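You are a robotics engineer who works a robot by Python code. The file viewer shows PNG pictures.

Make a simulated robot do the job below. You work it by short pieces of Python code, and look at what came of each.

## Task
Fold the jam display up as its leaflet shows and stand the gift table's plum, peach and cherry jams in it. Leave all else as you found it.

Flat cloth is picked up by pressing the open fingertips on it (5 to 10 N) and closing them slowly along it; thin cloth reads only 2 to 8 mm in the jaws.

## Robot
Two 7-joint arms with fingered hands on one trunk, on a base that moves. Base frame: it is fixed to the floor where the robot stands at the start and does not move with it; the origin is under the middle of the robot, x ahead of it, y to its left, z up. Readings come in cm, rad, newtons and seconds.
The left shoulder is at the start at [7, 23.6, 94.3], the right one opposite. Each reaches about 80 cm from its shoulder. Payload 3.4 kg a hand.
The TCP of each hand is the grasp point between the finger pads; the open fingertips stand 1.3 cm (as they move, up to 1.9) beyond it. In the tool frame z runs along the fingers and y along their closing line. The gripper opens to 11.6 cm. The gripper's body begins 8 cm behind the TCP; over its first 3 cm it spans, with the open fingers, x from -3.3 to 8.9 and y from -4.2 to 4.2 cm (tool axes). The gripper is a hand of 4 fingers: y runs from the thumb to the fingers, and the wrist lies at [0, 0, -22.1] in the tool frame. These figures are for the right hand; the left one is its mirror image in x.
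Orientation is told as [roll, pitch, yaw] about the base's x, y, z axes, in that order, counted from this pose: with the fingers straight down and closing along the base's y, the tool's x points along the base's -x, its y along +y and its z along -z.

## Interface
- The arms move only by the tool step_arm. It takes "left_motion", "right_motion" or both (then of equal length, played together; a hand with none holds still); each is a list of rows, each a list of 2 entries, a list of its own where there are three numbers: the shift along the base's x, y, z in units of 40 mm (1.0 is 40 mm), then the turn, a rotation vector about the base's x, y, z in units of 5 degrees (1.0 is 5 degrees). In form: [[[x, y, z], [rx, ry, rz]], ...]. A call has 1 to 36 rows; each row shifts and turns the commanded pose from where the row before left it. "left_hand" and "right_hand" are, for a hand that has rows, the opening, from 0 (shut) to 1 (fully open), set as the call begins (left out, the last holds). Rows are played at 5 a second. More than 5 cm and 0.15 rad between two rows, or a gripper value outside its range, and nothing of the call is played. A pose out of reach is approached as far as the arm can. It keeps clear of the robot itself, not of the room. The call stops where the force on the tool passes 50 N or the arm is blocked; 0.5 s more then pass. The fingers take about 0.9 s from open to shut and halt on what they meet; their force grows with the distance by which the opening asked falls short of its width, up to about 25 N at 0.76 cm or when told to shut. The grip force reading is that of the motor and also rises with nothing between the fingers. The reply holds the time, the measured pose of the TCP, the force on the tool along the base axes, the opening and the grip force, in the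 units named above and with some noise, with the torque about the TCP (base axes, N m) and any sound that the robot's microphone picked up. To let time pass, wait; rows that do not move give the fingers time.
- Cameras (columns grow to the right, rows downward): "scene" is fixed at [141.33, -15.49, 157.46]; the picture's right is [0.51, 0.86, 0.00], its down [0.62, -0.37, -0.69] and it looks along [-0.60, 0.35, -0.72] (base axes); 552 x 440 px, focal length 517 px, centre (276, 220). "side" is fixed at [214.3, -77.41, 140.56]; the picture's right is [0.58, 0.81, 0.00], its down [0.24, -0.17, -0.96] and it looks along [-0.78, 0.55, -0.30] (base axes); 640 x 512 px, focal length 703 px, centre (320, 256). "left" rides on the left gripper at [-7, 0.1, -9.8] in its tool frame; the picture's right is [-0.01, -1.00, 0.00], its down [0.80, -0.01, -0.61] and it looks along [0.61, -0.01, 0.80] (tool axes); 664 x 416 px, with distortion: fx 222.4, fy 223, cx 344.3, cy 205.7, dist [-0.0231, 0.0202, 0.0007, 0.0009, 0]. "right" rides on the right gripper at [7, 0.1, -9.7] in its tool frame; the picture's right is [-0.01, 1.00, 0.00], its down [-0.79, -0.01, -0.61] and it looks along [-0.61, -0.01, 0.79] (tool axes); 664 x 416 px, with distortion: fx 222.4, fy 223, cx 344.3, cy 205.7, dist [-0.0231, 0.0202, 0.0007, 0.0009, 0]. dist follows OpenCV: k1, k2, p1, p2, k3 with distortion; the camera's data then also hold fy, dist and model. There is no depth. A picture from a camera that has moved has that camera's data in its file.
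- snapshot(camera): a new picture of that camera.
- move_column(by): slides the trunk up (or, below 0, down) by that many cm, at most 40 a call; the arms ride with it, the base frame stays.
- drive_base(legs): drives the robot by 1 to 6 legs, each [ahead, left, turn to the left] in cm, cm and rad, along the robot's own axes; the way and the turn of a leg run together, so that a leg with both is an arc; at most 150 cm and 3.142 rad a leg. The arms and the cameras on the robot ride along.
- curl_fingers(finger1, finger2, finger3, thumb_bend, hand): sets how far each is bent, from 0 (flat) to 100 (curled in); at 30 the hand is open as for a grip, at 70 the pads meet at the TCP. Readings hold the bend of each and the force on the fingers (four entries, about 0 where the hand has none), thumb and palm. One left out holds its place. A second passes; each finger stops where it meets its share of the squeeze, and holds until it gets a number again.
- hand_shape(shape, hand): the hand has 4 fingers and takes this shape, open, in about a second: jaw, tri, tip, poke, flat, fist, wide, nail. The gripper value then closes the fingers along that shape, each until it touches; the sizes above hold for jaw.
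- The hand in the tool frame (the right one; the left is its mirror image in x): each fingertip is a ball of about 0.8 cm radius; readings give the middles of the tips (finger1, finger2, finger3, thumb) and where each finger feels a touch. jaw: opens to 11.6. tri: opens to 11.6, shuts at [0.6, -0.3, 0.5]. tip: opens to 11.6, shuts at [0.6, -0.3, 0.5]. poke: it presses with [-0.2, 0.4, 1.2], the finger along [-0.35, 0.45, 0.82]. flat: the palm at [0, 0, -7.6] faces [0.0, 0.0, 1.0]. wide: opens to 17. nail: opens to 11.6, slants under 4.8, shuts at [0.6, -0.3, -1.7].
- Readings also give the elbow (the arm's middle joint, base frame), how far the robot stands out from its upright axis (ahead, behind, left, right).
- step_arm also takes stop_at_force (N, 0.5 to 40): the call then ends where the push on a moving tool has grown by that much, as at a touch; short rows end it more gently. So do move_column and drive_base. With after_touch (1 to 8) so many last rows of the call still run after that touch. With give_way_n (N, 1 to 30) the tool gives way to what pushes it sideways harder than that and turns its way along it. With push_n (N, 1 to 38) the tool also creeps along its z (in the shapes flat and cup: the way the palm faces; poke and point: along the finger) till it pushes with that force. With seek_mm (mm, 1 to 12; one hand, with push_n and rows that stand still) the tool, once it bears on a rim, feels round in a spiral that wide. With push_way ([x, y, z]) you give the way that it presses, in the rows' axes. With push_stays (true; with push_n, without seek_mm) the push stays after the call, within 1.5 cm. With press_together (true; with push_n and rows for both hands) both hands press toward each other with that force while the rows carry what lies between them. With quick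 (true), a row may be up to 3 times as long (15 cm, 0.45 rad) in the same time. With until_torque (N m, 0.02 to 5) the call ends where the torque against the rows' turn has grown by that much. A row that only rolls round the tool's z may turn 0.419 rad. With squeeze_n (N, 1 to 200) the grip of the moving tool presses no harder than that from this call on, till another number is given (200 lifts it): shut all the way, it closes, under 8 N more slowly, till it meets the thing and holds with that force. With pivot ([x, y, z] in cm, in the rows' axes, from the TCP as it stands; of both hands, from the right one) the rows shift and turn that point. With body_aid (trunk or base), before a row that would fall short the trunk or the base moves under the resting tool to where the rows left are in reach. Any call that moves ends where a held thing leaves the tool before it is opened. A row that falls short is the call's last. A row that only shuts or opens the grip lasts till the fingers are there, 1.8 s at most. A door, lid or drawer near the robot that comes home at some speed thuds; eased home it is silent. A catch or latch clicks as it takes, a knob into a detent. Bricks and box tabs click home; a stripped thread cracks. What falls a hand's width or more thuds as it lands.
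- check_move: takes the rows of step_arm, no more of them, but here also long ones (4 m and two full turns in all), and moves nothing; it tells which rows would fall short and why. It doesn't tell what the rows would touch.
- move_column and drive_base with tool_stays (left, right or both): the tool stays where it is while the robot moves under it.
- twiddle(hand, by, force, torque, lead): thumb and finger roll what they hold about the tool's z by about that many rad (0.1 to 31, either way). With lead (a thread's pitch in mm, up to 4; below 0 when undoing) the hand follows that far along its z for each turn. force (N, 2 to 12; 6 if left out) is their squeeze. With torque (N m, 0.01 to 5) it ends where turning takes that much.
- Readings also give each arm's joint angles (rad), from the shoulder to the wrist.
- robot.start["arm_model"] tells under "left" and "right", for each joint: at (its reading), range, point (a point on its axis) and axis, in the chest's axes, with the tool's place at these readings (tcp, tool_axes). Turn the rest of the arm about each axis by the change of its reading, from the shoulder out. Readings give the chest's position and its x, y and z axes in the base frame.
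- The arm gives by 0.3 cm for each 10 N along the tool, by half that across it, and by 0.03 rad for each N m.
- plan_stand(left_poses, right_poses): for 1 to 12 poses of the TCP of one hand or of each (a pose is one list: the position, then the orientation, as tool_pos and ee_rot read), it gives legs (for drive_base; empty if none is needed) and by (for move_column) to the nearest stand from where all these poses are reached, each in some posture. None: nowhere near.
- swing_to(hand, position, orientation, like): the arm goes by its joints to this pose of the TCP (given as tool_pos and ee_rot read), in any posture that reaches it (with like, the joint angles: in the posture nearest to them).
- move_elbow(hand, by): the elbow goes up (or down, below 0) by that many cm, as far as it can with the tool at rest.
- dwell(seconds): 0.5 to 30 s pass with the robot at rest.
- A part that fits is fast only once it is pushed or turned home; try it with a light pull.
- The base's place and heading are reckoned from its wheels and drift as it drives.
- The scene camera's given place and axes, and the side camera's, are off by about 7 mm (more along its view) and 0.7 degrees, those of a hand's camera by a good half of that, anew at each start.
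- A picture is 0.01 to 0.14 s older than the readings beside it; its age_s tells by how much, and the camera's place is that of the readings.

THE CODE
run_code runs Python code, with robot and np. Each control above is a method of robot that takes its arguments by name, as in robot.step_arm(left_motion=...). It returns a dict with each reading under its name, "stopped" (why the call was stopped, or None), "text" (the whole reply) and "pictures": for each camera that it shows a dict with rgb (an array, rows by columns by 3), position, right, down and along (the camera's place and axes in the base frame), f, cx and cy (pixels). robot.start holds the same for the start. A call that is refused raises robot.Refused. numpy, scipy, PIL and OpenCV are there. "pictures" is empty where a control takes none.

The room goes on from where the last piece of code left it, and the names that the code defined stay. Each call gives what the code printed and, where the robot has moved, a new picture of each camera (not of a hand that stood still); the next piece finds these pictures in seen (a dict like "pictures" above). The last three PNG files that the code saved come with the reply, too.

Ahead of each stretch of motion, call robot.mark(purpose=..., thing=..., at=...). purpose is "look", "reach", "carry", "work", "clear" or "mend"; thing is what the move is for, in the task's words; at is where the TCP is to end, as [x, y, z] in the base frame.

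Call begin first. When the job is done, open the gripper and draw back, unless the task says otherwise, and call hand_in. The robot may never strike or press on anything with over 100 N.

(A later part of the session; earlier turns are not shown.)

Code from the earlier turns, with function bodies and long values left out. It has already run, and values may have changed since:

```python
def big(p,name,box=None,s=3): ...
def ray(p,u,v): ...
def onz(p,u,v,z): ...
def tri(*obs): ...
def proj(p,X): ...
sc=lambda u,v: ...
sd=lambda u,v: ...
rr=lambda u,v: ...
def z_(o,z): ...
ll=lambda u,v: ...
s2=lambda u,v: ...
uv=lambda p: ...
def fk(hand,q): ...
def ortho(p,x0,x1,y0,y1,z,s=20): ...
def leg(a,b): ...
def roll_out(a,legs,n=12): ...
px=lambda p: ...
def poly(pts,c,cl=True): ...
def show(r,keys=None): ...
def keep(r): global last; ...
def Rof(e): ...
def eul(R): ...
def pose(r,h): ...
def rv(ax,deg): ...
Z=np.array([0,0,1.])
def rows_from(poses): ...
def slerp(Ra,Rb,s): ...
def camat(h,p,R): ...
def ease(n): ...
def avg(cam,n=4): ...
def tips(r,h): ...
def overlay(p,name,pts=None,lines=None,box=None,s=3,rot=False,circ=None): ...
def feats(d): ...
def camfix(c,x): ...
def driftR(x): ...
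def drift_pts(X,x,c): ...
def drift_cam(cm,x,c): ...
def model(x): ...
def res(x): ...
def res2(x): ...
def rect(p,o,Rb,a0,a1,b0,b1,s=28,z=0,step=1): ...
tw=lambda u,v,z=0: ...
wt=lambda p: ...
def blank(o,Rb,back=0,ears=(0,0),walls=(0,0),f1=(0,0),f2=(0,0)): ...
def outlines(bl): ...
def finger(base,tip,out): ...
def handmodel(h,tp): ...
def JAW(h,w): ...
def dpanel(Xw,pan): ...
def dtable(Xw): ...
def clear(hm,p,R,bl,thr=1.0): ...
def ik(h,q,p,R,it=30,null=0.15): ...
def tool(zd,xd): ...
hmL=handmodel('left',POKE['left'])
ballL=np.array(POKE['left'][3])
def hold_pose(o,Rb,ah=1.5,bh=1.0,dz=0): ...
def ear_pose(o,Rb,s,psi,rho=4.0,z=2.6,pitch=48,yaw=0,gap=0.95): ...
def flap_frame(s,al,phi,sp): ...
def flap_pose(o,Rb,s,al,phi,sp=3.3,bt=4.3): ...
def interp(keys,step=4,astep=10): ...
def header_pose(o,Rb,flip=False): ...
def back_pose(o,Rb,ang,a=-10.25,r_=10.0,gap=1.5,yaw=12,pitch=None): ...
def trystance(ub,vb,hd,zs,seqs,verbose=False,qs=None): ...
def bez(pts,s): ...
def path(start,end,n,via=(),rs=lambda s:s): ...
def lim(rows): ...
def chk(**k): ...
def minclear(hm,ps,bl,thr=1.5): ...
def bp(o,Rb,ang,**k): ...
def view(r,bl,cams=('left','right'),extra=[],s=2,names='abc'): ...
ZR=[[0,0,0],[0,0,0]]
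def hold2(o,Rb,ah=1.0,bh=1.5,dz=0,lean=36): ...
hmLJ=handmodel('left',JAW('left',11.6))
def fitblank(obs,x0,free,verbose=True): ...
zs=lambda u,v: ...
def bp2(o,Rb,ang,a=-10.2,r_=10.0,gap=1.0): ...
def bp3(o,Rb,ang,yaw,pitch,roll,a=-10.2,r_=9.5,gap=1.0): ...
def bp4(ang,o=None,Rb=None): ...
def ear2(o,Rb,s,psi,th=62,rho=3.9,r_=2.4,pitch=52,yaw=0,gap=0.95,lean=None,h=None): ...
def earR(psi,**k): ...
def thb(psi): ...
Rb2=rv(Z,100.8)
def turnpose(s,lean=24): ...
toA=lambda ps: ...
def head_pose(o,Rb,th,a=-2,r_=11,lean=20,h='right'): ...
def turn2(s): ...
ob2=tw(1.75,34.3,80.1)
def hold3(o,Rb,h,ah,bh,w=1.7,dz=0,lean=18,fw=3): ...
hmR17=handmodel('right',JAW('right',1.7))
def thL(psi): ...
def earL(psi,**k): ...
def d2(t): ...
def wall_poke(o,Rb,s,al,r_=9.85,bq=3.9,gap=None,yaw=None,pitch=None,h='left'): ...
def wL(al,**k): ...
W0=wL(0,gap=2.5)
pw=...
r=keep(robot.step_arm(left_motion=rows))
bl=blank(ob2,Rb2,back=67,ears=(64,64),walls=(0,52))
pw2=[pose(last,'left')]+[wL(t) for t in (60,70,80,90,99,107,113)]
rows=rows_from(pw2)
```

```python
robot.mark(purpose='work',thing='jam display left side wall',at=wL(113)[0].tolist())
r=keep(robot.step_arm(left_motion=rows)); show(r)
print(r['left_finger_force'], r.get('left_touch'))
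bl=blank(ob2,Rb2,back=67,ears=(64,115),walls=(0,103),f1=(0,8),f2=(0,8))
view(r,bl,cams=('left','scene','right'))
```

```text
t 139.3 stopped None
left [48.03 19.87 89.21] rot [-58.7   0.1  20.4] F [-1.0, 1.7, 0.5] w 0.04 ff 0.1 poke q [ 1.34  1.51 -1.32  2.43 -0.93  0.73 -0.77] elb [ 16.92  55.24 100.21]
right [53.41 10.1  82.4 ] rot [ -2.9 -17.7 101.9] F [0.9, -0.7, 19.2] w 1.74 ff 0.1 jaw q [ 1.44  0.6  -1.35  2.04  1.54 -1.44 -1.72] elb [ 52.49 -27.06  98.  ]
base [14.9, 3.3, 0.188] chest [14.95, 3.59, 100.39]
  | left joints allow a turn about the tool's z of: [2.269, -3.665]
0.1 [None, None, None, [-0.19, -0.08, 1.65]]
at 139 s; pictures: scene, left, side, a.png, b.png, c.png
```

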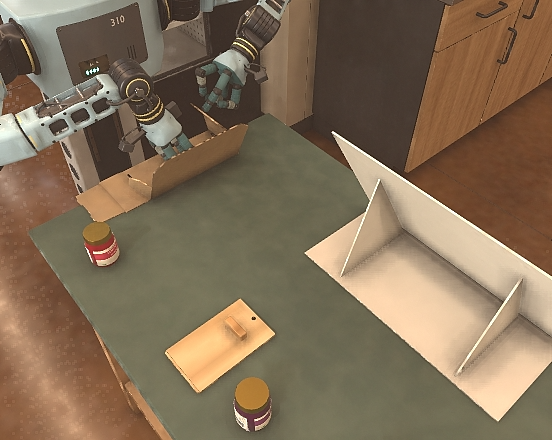

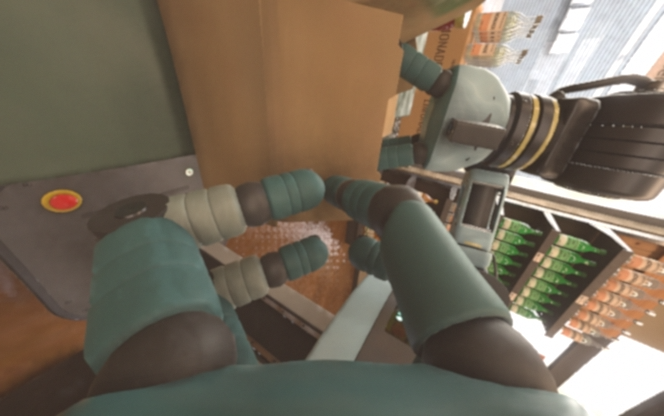

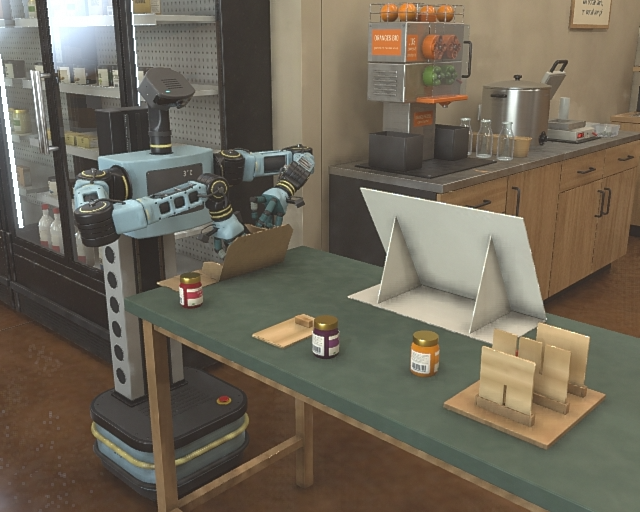

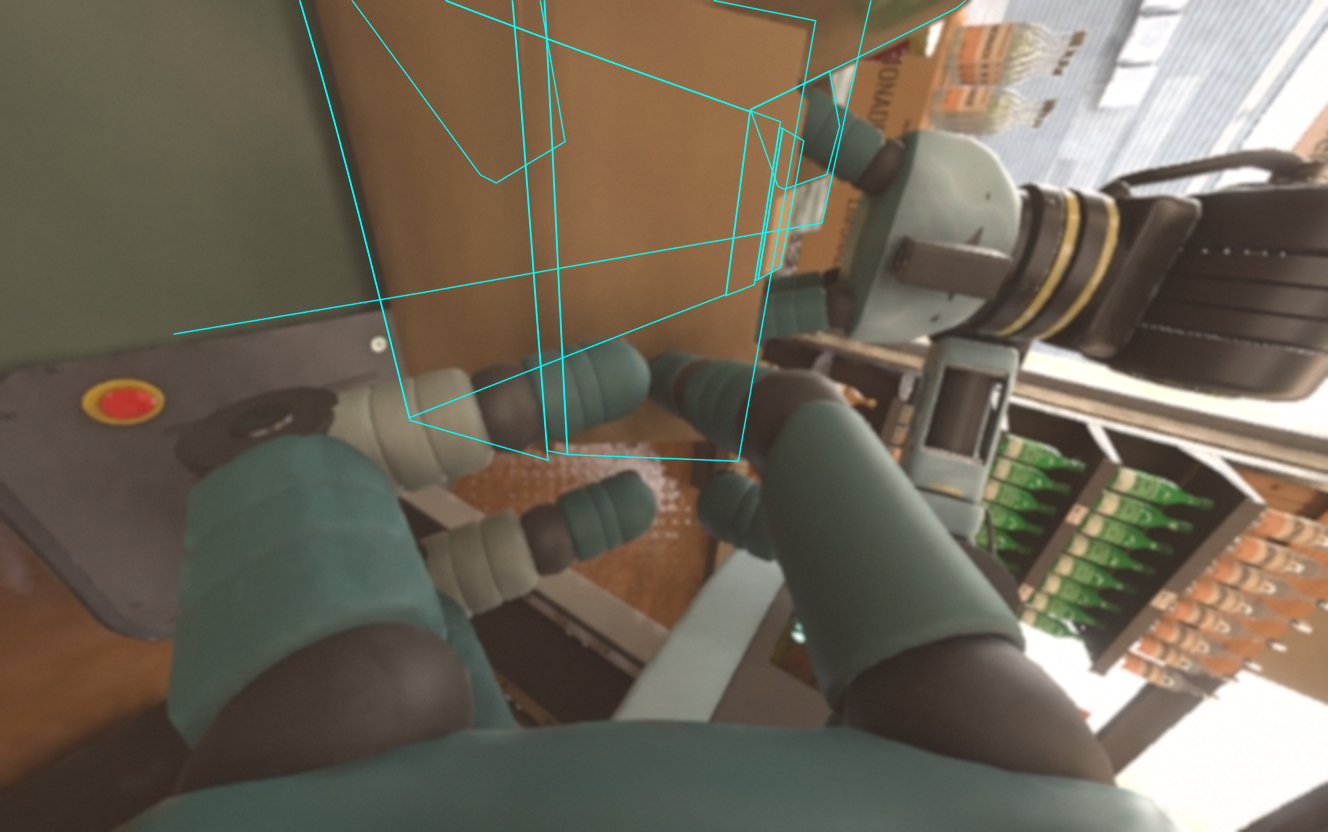

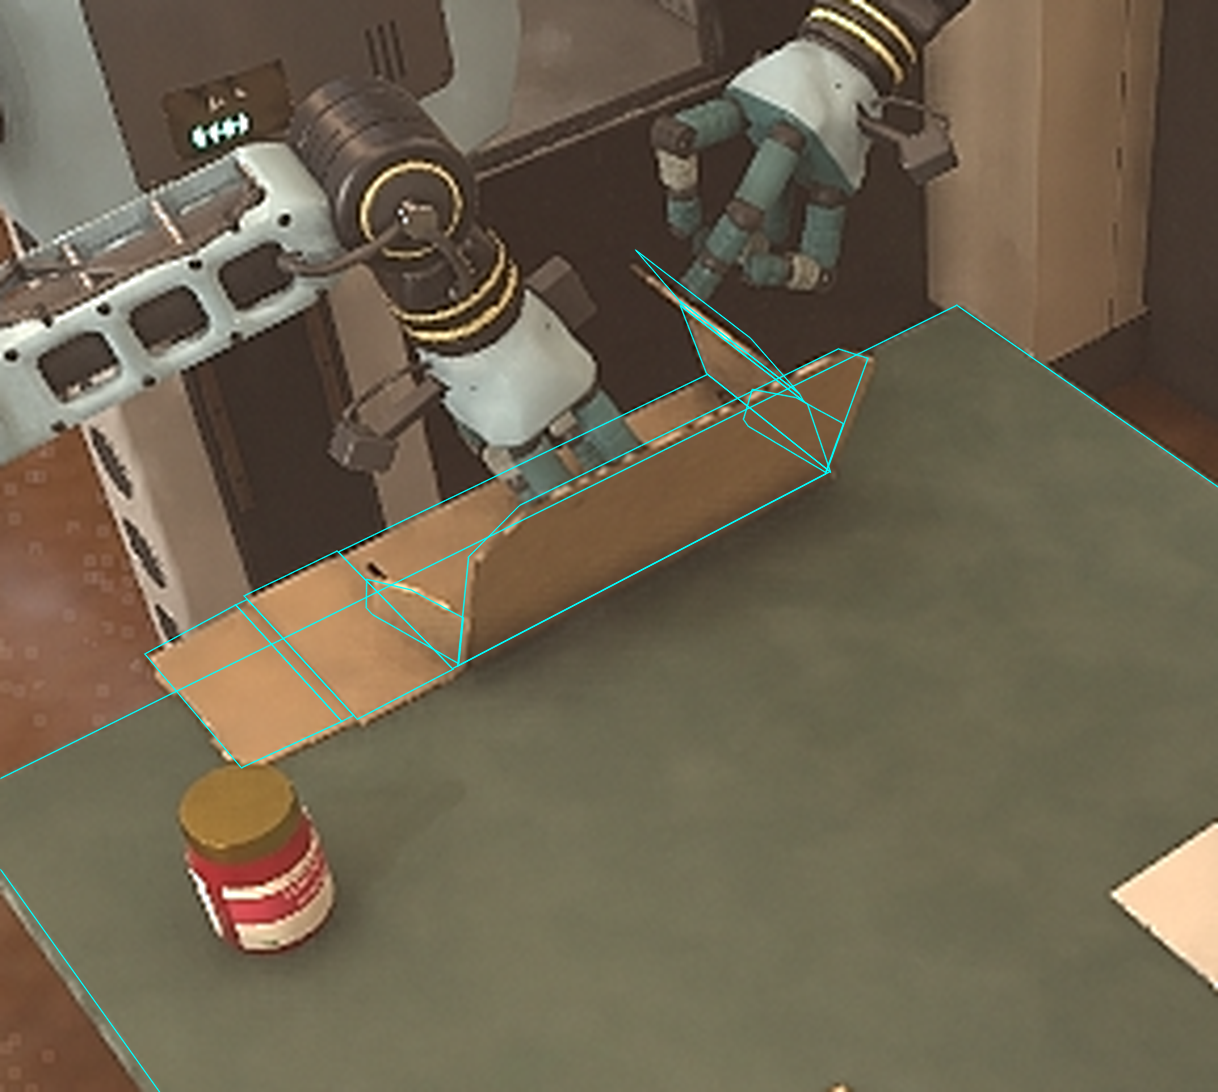

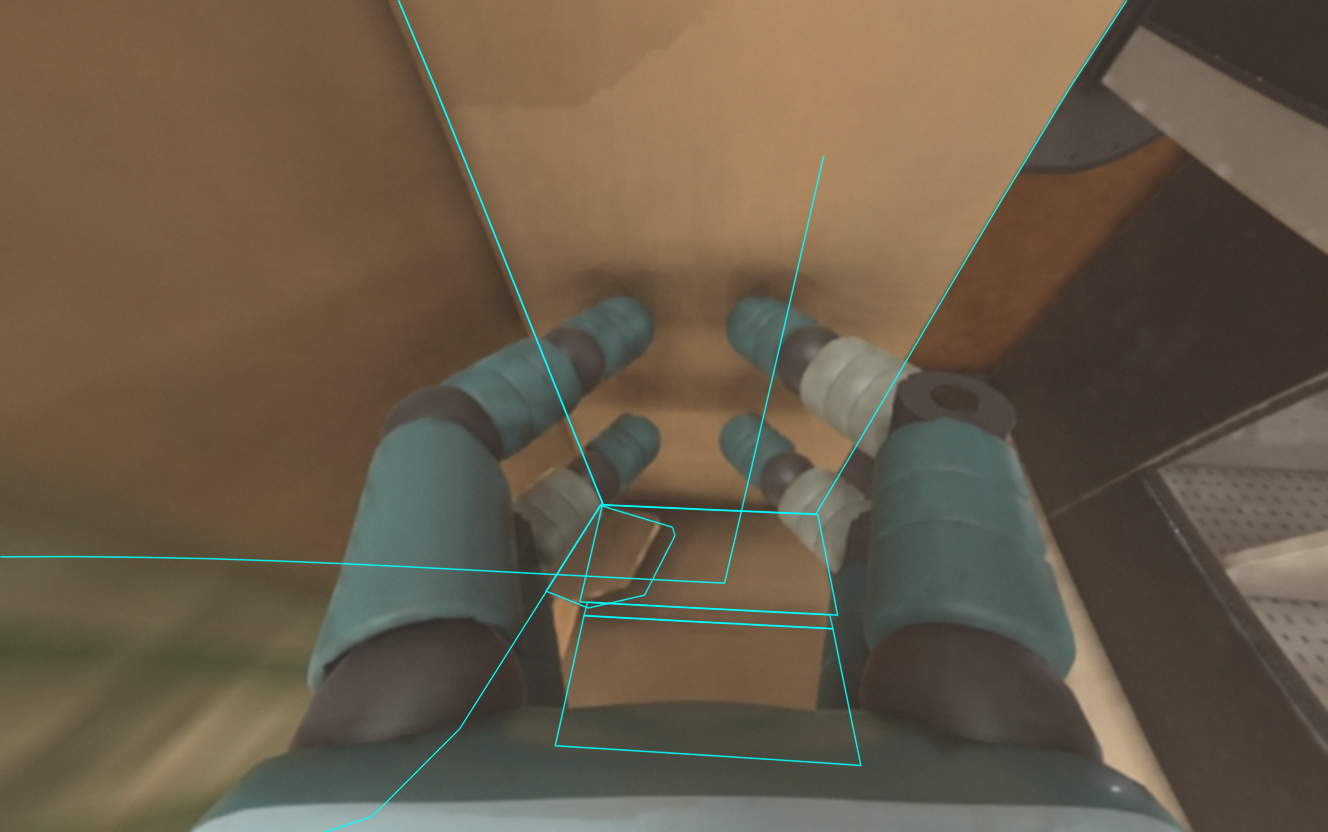

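```python
for w in (11.6,9,7,5.4,3,1):
    hm=handmodel('right',JAW('right',w)); print(w); print(np.round(hm['f2'][:,1:],1).tolist())
```

```text
11.6
[[2.3, -7.4, 1.2], [3.0, -6.5, 1.2], [3.7, -5.7, 1.2], [4.4, -4.8, 1.2], [5.1, -4.0, 1.2], [5.3, -3.4, 1.0], [5.5, -2.8, 1.0], [5.7, -2.3, 0.9], [5.9, -1.7, 0.9], [6.0, -1.2, 0.9], [6.2, -0.6, 0.8], [6.4, -0.1, 0.8], [6.6, 0.5, 0.8]]
9
[[2.3, -7.4, 1.2], [3.0, -6.5, 1.2], [3.6, -5.6, 1.2], [4.3, -4.7, 1.2], [4.9, -3.8, 1.2], [5.0, -3.2, 1.0], [5.0, -2.6, 1.0], [5.1, -2.0, 0.9], [5.1, -1.5, 0.9], [5.2, -0.9, 0.9], [5.2, -0.3, 0.8], [5.3, 0.3, 0.8], [5.3, 0.9, 0.8]]
7
[[2.3, -7.4, 1.2], [2.9, -6.5, 1.2], [3.5, -5.5, 1.2], [4.1, -4.6, 1.2], [4.6, -3.6, 1.2], [4.6, -3.0, 1.0], [4.6, -2.4, 1.0], [4.5, -1.9, 0.9], [4.5, -1.3, 0.9], [4.4, -0.7, 0.9], [4.4, -0.1, 0.8], [4.3, 0.5, 0.8], [4.3, 1.1, 0.8]]
5.4
[[2.3, -7.4, 1.2], [2.8, -6.4, 1.2], [3.4, -5.5, 1.2], [3.9, -4.5, 1.2], [4.5, -3.5, 1.2], [4.3, -2.9, 1.0], [4.2, -2.4, 1.0], [4.1, -1.8, 0.9], [4.0, -1.2, 0.9], [3.9, -0.6, 0.9], [3.7, -0.1, 0.8], [3.6, 0.5, 0.8], [3.5, 1.1, 0.8]]
3
[[2.3, -7.4, 1.2], [2.8, -6.4, 1.2], [3.2, -5.4, 1.2], [3.7, -4.4, 1.2], [4.2, -3.4, 1.2], [4.0, -2.8, 1.0], [3.7, -2.3, 1.0], [3.5, -1.8, 0.9], [3.2, -1.2, 0.9], [3.0, -0.7, 0.9], [2.8, -0.1, 0.8], [2.5, 0.4, 0.8], [2.3, 0.9, 0.8]]
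1
[[2.3, -7.4, 1.2], [2.7, -6.4, 1.2], [3.1, -5.3, 1.2], [3.5, -4.3, 1.2], [3.9, -3.3, 1.2], [3.6, -2.8, 1.0], [3.3, -2.3, 1.0], [2.9, -1.8, 0.9], [2.6, -1.3, 0.9], [2.3, -0.8, 0.9], [2.0, -0.3, 0.8], [1.6, 0.2, 0.8], [1.3, 0.7, 0.8]]
at 139 s; pictures: none, as the robot has not moved
```

```python
def wall_jaw(o,Rb,s,al,w=10,r_=None,bq=None,gap=None,yaw=None,pitch=None):
    h='right' if s<0 else 'left'
    r_=np.interp(al,[0,30,60],[9.7,9.6,9.3]) if r_ is None else r_
    bq=np.interp(al,[0,25,60],[3.8,3.7,3.3]) if bq is None else bq
    gap=np.interp(al,[0,25,50],[1.6,1.1,.95]) if gap is None else gap
    yaw=np.interp(al,[0,40,90],[20,16,10]) if yaw is None else yaw
    pitch=np.interp(al,[0,15,60,115],[-2,3,22,44]) if pitch is None else pitch
    q=r_*d2(al)+gap*d2(al-90)
    ball=o+Rb@np.array([s*(11.85+q[0]),bq,q[1]])
    zd=np.array([-s*np.cos(np.radians(pitch)),0,-np.sin(np.radians(pitch))])
    R=Rb@rv(Z,s*yaw)@tool(zd,[0,1 if h=='right' else -1,0])
    return ball-R@np.array(JAW(h,w)[1]),R
hmR10=handmodel('right',JAW('right',10))
wR=lambda al,**k: wall_jaw(ob2,Rb2,-1,al,**k)
for al in (0,6,14,23,33,43,52,60,70,80,90,100,110):
    p,R=wR(al); e=min(8,al/4)
    print(al,np.round(Rb2.T@(p-ob2),1),'wrist',np.round(Rb2.T@(p-22.1*R[:,2]-ob2),1),clear(hmR10,p,R,blank(ob2,Rb2,back=65,ears=(max(64,al+10),64),walls=(max(0,al-e*1.1),48),f1=(e,0),f2=(e,0)),1.3))
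# left ease back
HL=hold3(ob2,Rb2,'left',1.0,0.0)
print(np.round(Rb2.T@(HL[0]-ob2),2), np.round((np.array(JAW('left',1.7))@HL[1].T+HL[0]-ob2)@Rb2,2))
hmL17=handmodel('left',JAW('left',1.7))
blr=blank(ob2,Rb2,back=65,ears=(64,70),walls=(0,52),f1=(0,3),f2=(0,3))
print(clear(hmL17,*HL,blr,2))
HR=pose(last,'right'); print(np.round(Rb2.T@(HR[0]-ob2),2),np.round((np.array(JAW('right',1.7))@HR[1].T+HR[0]-ob2)@Rb2,2))
```

```text
0 [-21.4   5.8  -7.4] wrist [-42.2  13.3  -8.2] {'f2:flap0': 0.7, 'f2:table': 1.25}
6 [-21.7   5.8  -6.3] wrist [-42.6  13.2  -6.3] {'f2:flap0': 0.51, 'f2:table': 1.23}
14 [-21.9   5.9  -4.7] wrist [-42.8  12.9  -3.7] {'f2:flap0': 0.26}
23 [-21.9   5.9  -3. ] wrist [-42.8  12.6  -0.5] {'f1:flap0': 1.17, 'f2:flap0': -0.03}
33 [-21.6   5.9  -1.2] wrist [-42.4  12.2   2.8] {'f1:flap0': 1.08, 'f2:flap0': -0.22}
43 [-21.1   5.9   0.3] wrist [-41.6  11.7   6. ] {'f1:flap0': 1.0, 'f2:flap0': -0.29}
52 [-20.4   5.9   1.6] wrist [-40.6  11.1   8.6] {'f1:flap0': 0.93, 'f2:flap0': -0.35}
60 [-19.7   5.8   2.5] wrist [-39.6  10.6  10.8] {'f1:flap0': 0.86, 'f2:flap0': -0.36}
70 [-18.7   5.8   3.5] wrist [-38.1  10.1  13.2] {'f1:flap0': 0.89, 'f2:flap0': -0.36}
80 [-17.5   5.9   4.3] wrist [-36.3   9.6  15.4] {'f1:flap0': 0.91, 'f2:flap0': -0.36}
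90 [-16.3   5.8   4.9] wrist [-34.3   9.   17.3] {'f1:flap0': 0.92, 'f2:flap0': -0.36}
100 [-14.9   5.9   5.2] wrist [-32.1   8.9  18.8] {'f1:flap0': 0.93, 'f2:flap0': -0.36}
110 [-13.6   5.9   5.3] wrist [-29.8   8.8  20. ] {'f1:flap0': 0.93, 'f2:flap0': -0.36}
[ 1.  -0.   2.4] [[ 2.57  1.58  1.  ]
 [-1.04  1.64  2.17]
 [-1.04 -1.66  2.35]
 [ 2.57 -1.72  1.17]]
{'f1:base': 0.1, 'f1:table': 0.3, 'f2:base': 1.27, 'f2:table': 1.47, 'f3:base': 1.45, 'f3:table': 1.65, 'th:base': 0.27, 'th:table': 0.47}
[-0.9  -0.82  2.3 ] [[-2.48  0.76  0.91]
 [ 1.14  0.82  2.07]
 [ 1.15 -2.47  2.23]
 [-2.47 -2.54  1.07]]
at 139 s; pictures: none, as the robot has not moved
```

```python
B2=lambda a,b,z: ob2+Rb2@np.array([a,b,z])
HL=hold3(ob2,Rb2,'left',0.0,-0.8)
L0=pose(last,'left')
pl=[L0]+[wL(t) for t in (105,93,80,68)]
pl[2]=(pl[2][0]+Z*.2,pl[2][1]); pl[3]=(pl[3][0]+Z*.5,pl[3][1]); pl[4]=(pl[4][0]+Z*.9,pl[4][1])
p5=(B2(18.9,3.0,8.9),wL(60)[1]); pl.append(p5)
Lup=(B2(7,3.5,15.5),slerp(p5[1],HL[1],.85))
pl+= [(bez([p5[0],B2(24.5,3.8,13),B2(19,4.5,20),Lup[0]],s),slerp(p5[1],Lup[1],s**1.2)) for s in np.concatenate([np.linspace(0,.8,10),[.88,.95,1]])[1:]]
rl=rows_from(pl); print(len(rl),lim(rl))
print(minclear(hmL,pl[5:],blr,2.5))
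HRc=(HR[0]-Z*0.8,HR[1])
W0R=wR(0); W0Ro=(W0R[0]+Rb2@np.array([-3.0,2.2,-.7]),W0R[1])
Rmid=(B2(-19,10,7),slerp(HR[1],W0R[1],.62))
n=len(rl)-5
pr=[HRc]*6+path(HRc,Rmid,n,via=[B2(-1,1,8),B2(-8,9,10)],rs=lambda s:s**1.15)[1:]
rr=rows_from(pr); print(len(rr),lim(rr))
print(minclear(hmR17,pr[6:],blr,2.5))
pr2=path(Rmid,W0Ro,11,via=[B2(-26,12,4)])
pl2=path(Lup,(HL[0]+Z*.3,HL[1]),11,via=[B2(2,1,10)],rs=lambda s:min(1,s*1.5))
print(lim(rows_from(pr2)),lim(rows_from(pl2)))
print(minclear(hmR10,pr2,blr,2.5)); print(minclear(hmLJ,pl2[:4],blr,2.5)); print(minclear(hmL17,pl2[3:],blr,2.5))
chk(left_motion=rl+rows_from(pl2),right_motion=rr+rows_from(pr2))
chk(right_motion=rr[5:]+rows_from(pr2)+rows_from([W0Ro]+[wR(t) for t in (0,23,43,60,80,100,112)]))
```

```text
17 (np.float64(2.37), np.float64(7.84))
{'f2:flap1': (1.66, 0), 'f3:flap1': (1.38, 0), 'th:flap1': (-0.64, 0)}
17 (np.float64(2.69), np.float64(8.36))
{'f1:base': (0.18, 0), 'f1:table': (0.38, 0), 'f2:base': (1.43, 0), 'f2:table': (1.63, 0), 'f3:base': (1.51, 0), 'f3:table': (1.71, 0), 'th:base': (0.26, 0), 'th:back': (2.12, 0), 'th:table': (0.46, 0)}
(np.float64(2.06), np.float64(5.33)) (np.float64(1.73), np.float64(2.33))
{'f3:flap0': (0.58, 3), 'f2:flap0': (1.39, 10)}
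{}
{'f1:base': (0.4, 8), 'f1:table': (0.6, 8), 'f2:base': (1.57, 8), 'th:base': (0.57, 8), 'th:table': (0.77, 8), 'f2:table': (1.77, 8), 'f3:base': (1.75, 8), 'f3:table': (1.95, 8), 'th:back': (2.03, 8)}
every row is in reach
left fingertips at the last pose, as now bent (base frame): [[51.4, 13.1, 84.3], [52.1, 9.5, 85.5], [54.6, 10.0, 85.6], [53.2, 10.8, 82.3]]
right fingertips at the last pose, as now bent (base frame): [[47.5, -14.0, 73.7], [51.2, -14.7, 73.7], [51.3, -14.6, 70.3], [47.5, -13.9, 70.3]]
every row is in reach
right fingertips at the last pose, as now bent (base frame): [[47.3, -2.0, 86.2], [51.1, -2.0, 86.3], [51.2, -4.3, 83.8], [47.4, -4.3, 83.7]]
at 139 s; pictures: scene, side
```

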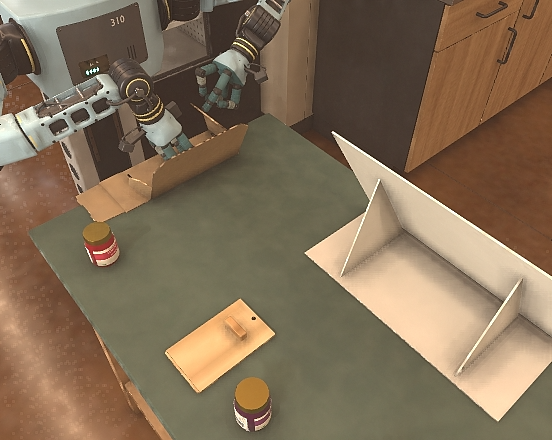

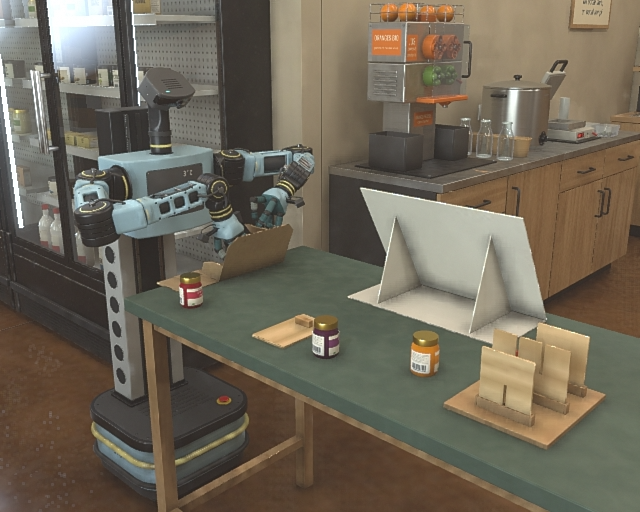

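```python
Rmid=(B2(-20,11,7),slerp(HR[1],W0R[1],.62))
pr=[HRc]*6+path(HRc,Rmid,n,via=[B2(-.9,-.6,8),B2(-7,11,10)],rs=lambda s:s**1.15)[1:]
rr=rows_from(pr); print(lim(rr), minclear(hmR17,pr[7:],blr,2.0))
robot.mark(purpose='clear',thing='jam display left side wall',at=Lup[0].tolist())
r=keep(robot.step_arm(left_motion=rl,right_motion=rr)); show(r)
r2=keep(robot.hand_shape(shape='jaw',hand='left')); show(r2)
view(r,blr,cams=('left','scene','right'))
```

```text
(np.float64(2.96), np.float64(8.36)) {'f1:base': (1.37, 0), 'f1:table': (1.57, 0), 'th:base': (1.3, 0), 'th:table': (1.5, 0)}
t 144.2 stopped None
left [47.69 16.91 95.79] rot [-14.5  21.4  88.5] F [0.1, 0.5, 0.3] w 0.04 ff 0.2 poke q [-0.11  2.48  0.66  2.29 -0.48  0.83  0.71] elb [ 19.29  44.26 122.49]
right [ 45.61 -10.8   87.11] rot [ 64.6 -29.2  24.8] F [-0.5, -1.1, 1.1] w 1.74 ff 0.0 jaw q [ 0.98  1.97 -1.27  2.38  2.85 -1.07 -2.31] elb [ 24.97 -45.27 105.63]
base [14.9, 3.29, 0.188] chest [15.15, 3.39, 100.18]
  | left joints allow a turn about the tool's z of: [4.189, -2.269]
  | right joints allow a turn about the tool's z of: [5.236, -0.873]
t 145.1 stopped None
left [47.68 16.93 95.79] rot [-14.5  21.4  88.5] F [-0.8, 1.3, 0.3] w 11.41 ff 0.2 jaw q [-0.11  2.48  0.66  2.29 -0.48  0.83  0.71] elb [ 19.29  44.26 122.49]
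right [ 45.61 -10.8   87.11] rot [ 64.5 -29.2  24.8] F [-0.5, -0.7, 0.3] w 1.74 ff 0.1 jaw q [ 0.98  1.97 -1.27  2.38  2.85 -1.07 -2.31] elb [ 24.97 -45.27 105.63]
base [14.9, 3.29, 0.188] chest [15.15, 3.39, 100.18]
at 145 s; pictures: scene, right, left, side, a.png, b.png, c.png
```

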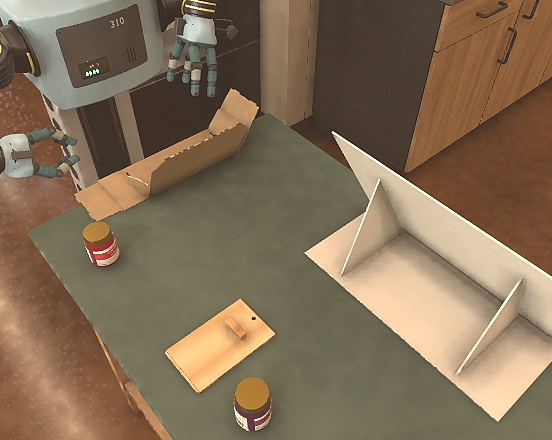

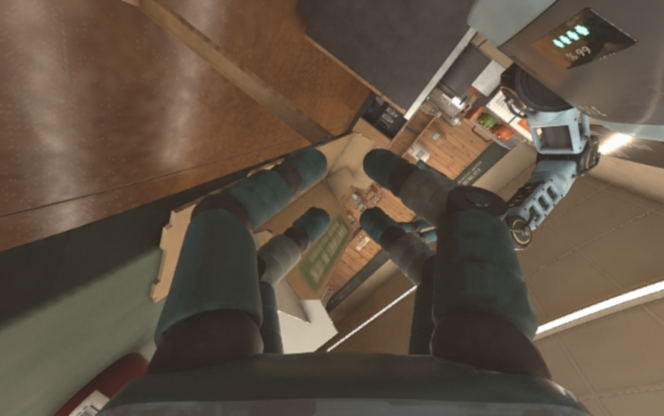

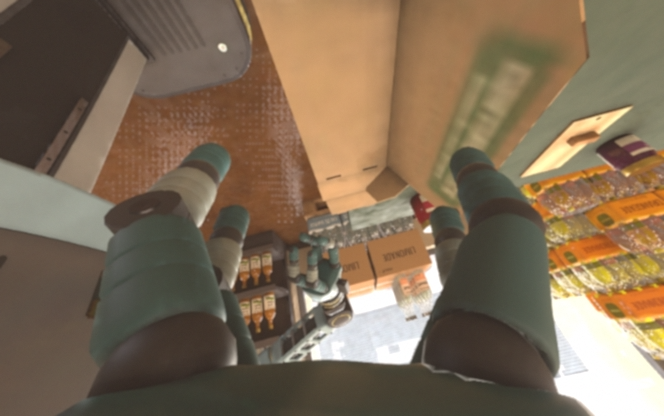

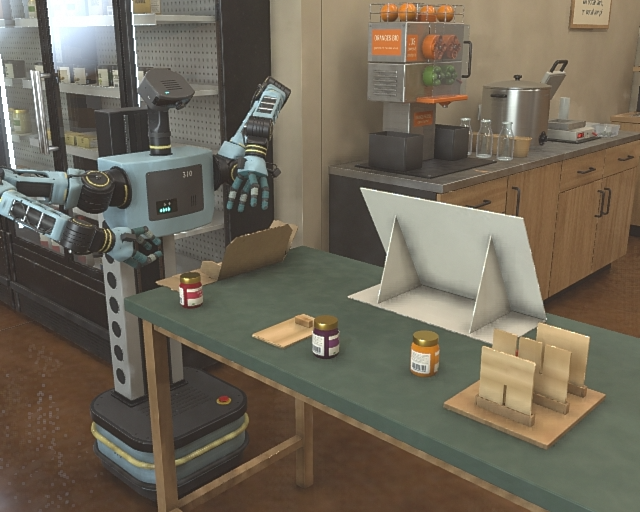

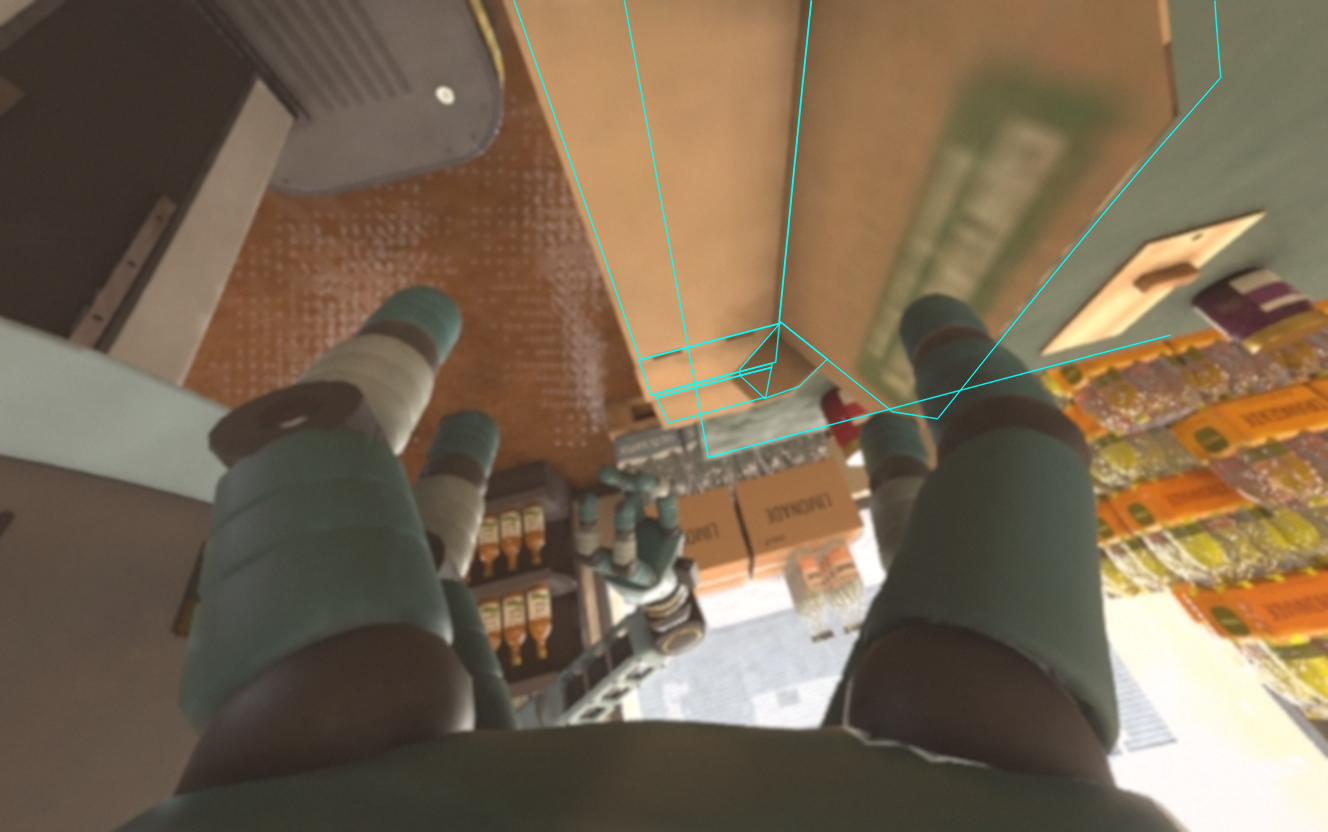

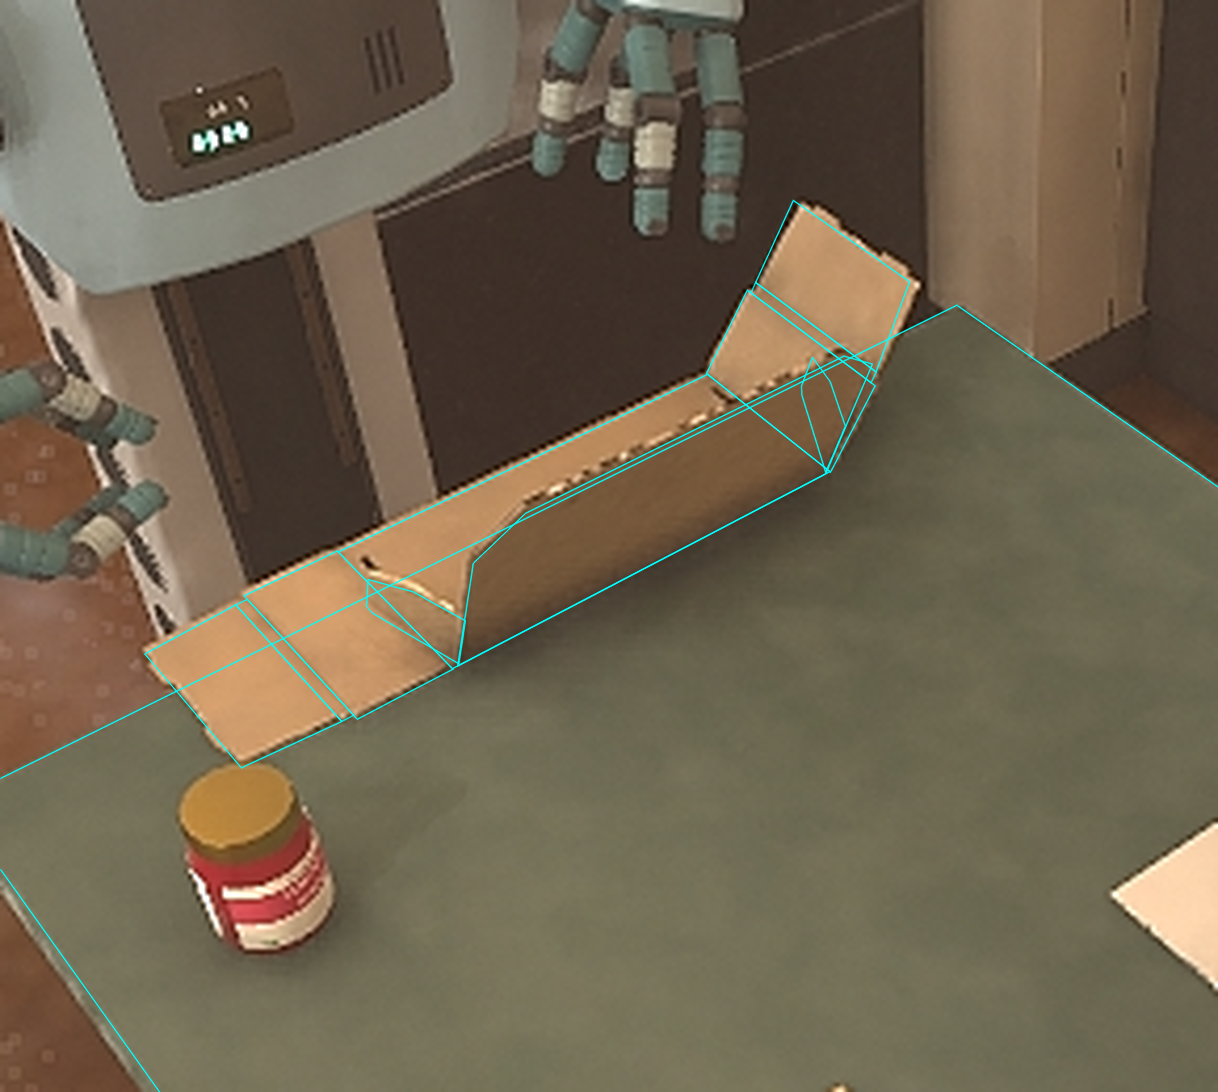

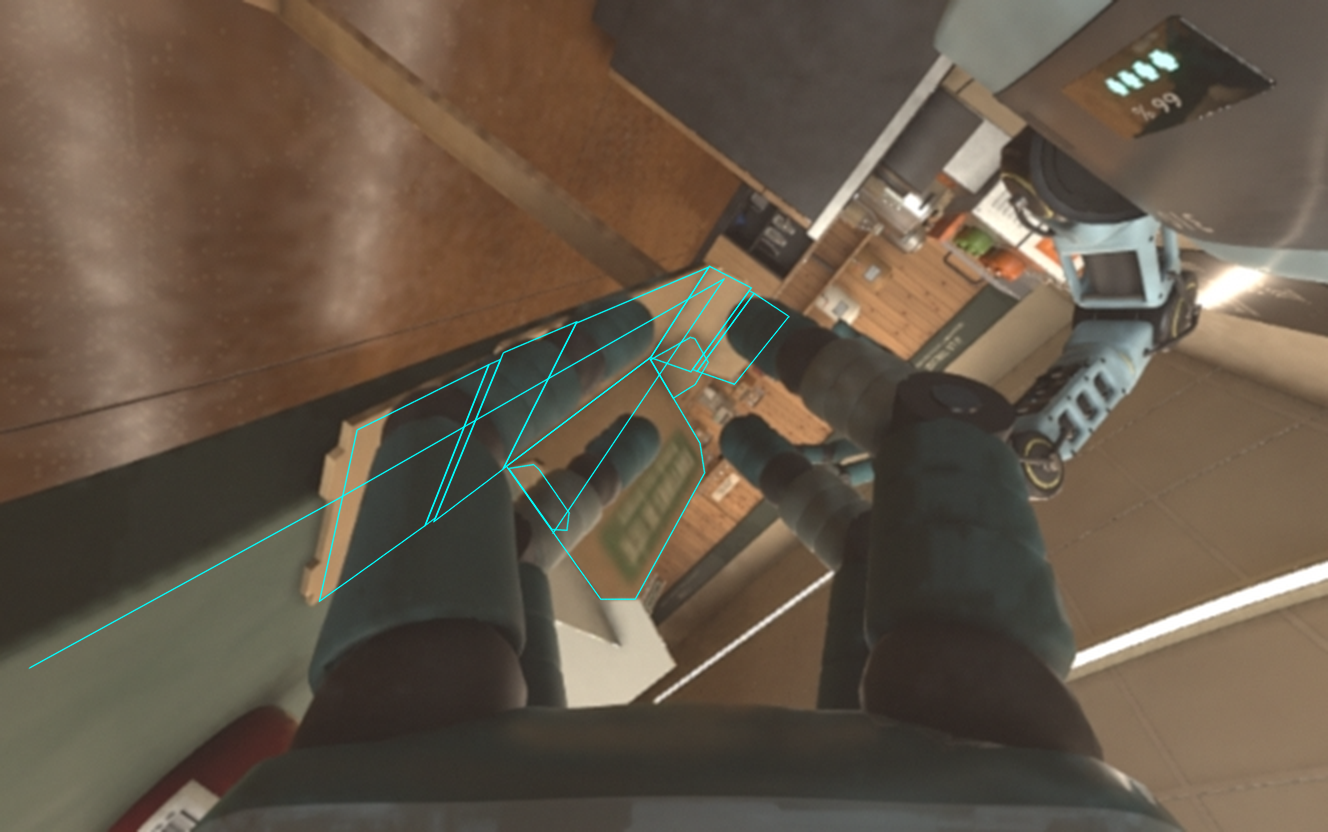

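```python
pr2=path(pose(last,'right'),W0Ro,9,via=[B2(-28,13,3)])
pl2=path(pose(last,'left'),(HL[0]+Z*.35,HL[1]),9,via=[B2(2,1,10)],rs=lambda s:min(1,s*1.5))
print(lim(rows_from(pr2)),lim(rows_from(pl2)),minclear(hmR10,pr2,blr,2.5))
robot.mark(purpose='reach',thing='jam display base (left hand) and right side wall (right hand)',at=W0Ro[0].tolist())
r=keep(robot.step_arm(left_motion=rows_from(pl2),right_motion=rows_from(pr2),left_hand=0.15,right_hand=0.86)); show(r)
robot.mark(purpose='work',thing='jam display base, held down',at=HL[0].tolist())
r2=keep(robot.step_arm(left_motion=[ZR]*5,push_n=18,push_way=[0,0,-1],push_stays=True)); show(r2); print(r2.get('left_touch'))
view(None,blr,cams=('left','scene','right'))
```

```text
(np.float64(2.45), np.float64(6.54)) (np.float64(2.12), np.float64(2.8)) {'f3:flap0': (1.3, 2), 'f2:flap0': (1.68, 8)}
t 147.2 stopped None
left [52.46 11.62 85.31] rot [ -3.2  18.  100. ] F [0.0, 0.7, -0.4] w 1.6 ff 0.1 jaw q [-0.97  2.56  1.18  2.07 -1.12  0.99  1.32] elb [ 35.74  44.21 113.26]
right [ 47.42 -16.28  76.6 ] rot [87.8 -7.7 -3.2] F [-0.4, 0.3, -0.3] w 10.0 ff 0.1 jaw q [ 1.87  2.02 -2.56  2.    2.87 -1.18 -2.3 ] elb [ 21.65 -45.11  94.71]
base [14.9, 3.29, 0.188] chest [15.18, 3.37, 100.18]
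  | right hand out of reach, approached as far as the arm can: row 7 (row 7: joint 3, 5 at its end (1 is at the shoulder); short by 1.0 cm and 0.035 rad)
  | left joints allow a turn about the tool's z of: [4.363, -1.571]
  | right joints allow a turn about the tool's z of: [5.236, -0.698]
t 148.8 stopped None
left [52.52 11.7  82.42] rot [-3.2 17.9 99.9] F [-0.3, -0.5, 0.3] w 1.65 ff 0.1 jaw q [-1.01  2.58  1.12  2.09 -1.19  0.93  1.35] elb [ 36.29  44.16 112.32]
right [ 47.45 -16.29  76.6 ] rot [87.8 -7.7 -3.2] F [-0.2, -1.2, -0.2] w 10.0 ff 0.1 jaw q [ 1.87  2.02 -2.55  2.    2.87 -1.18 -2.3 ] elb [ 21.75 -45.16  94.61]
base [14.9, 3.29, 0.188] chest [15.19, 3.37, 100.18]
  | left joints allow a turn about the tool's z of: [4.363, -1.571]
None
at 149 s; pictures: scene, right, left, side, a.png, b.png, c.png
```

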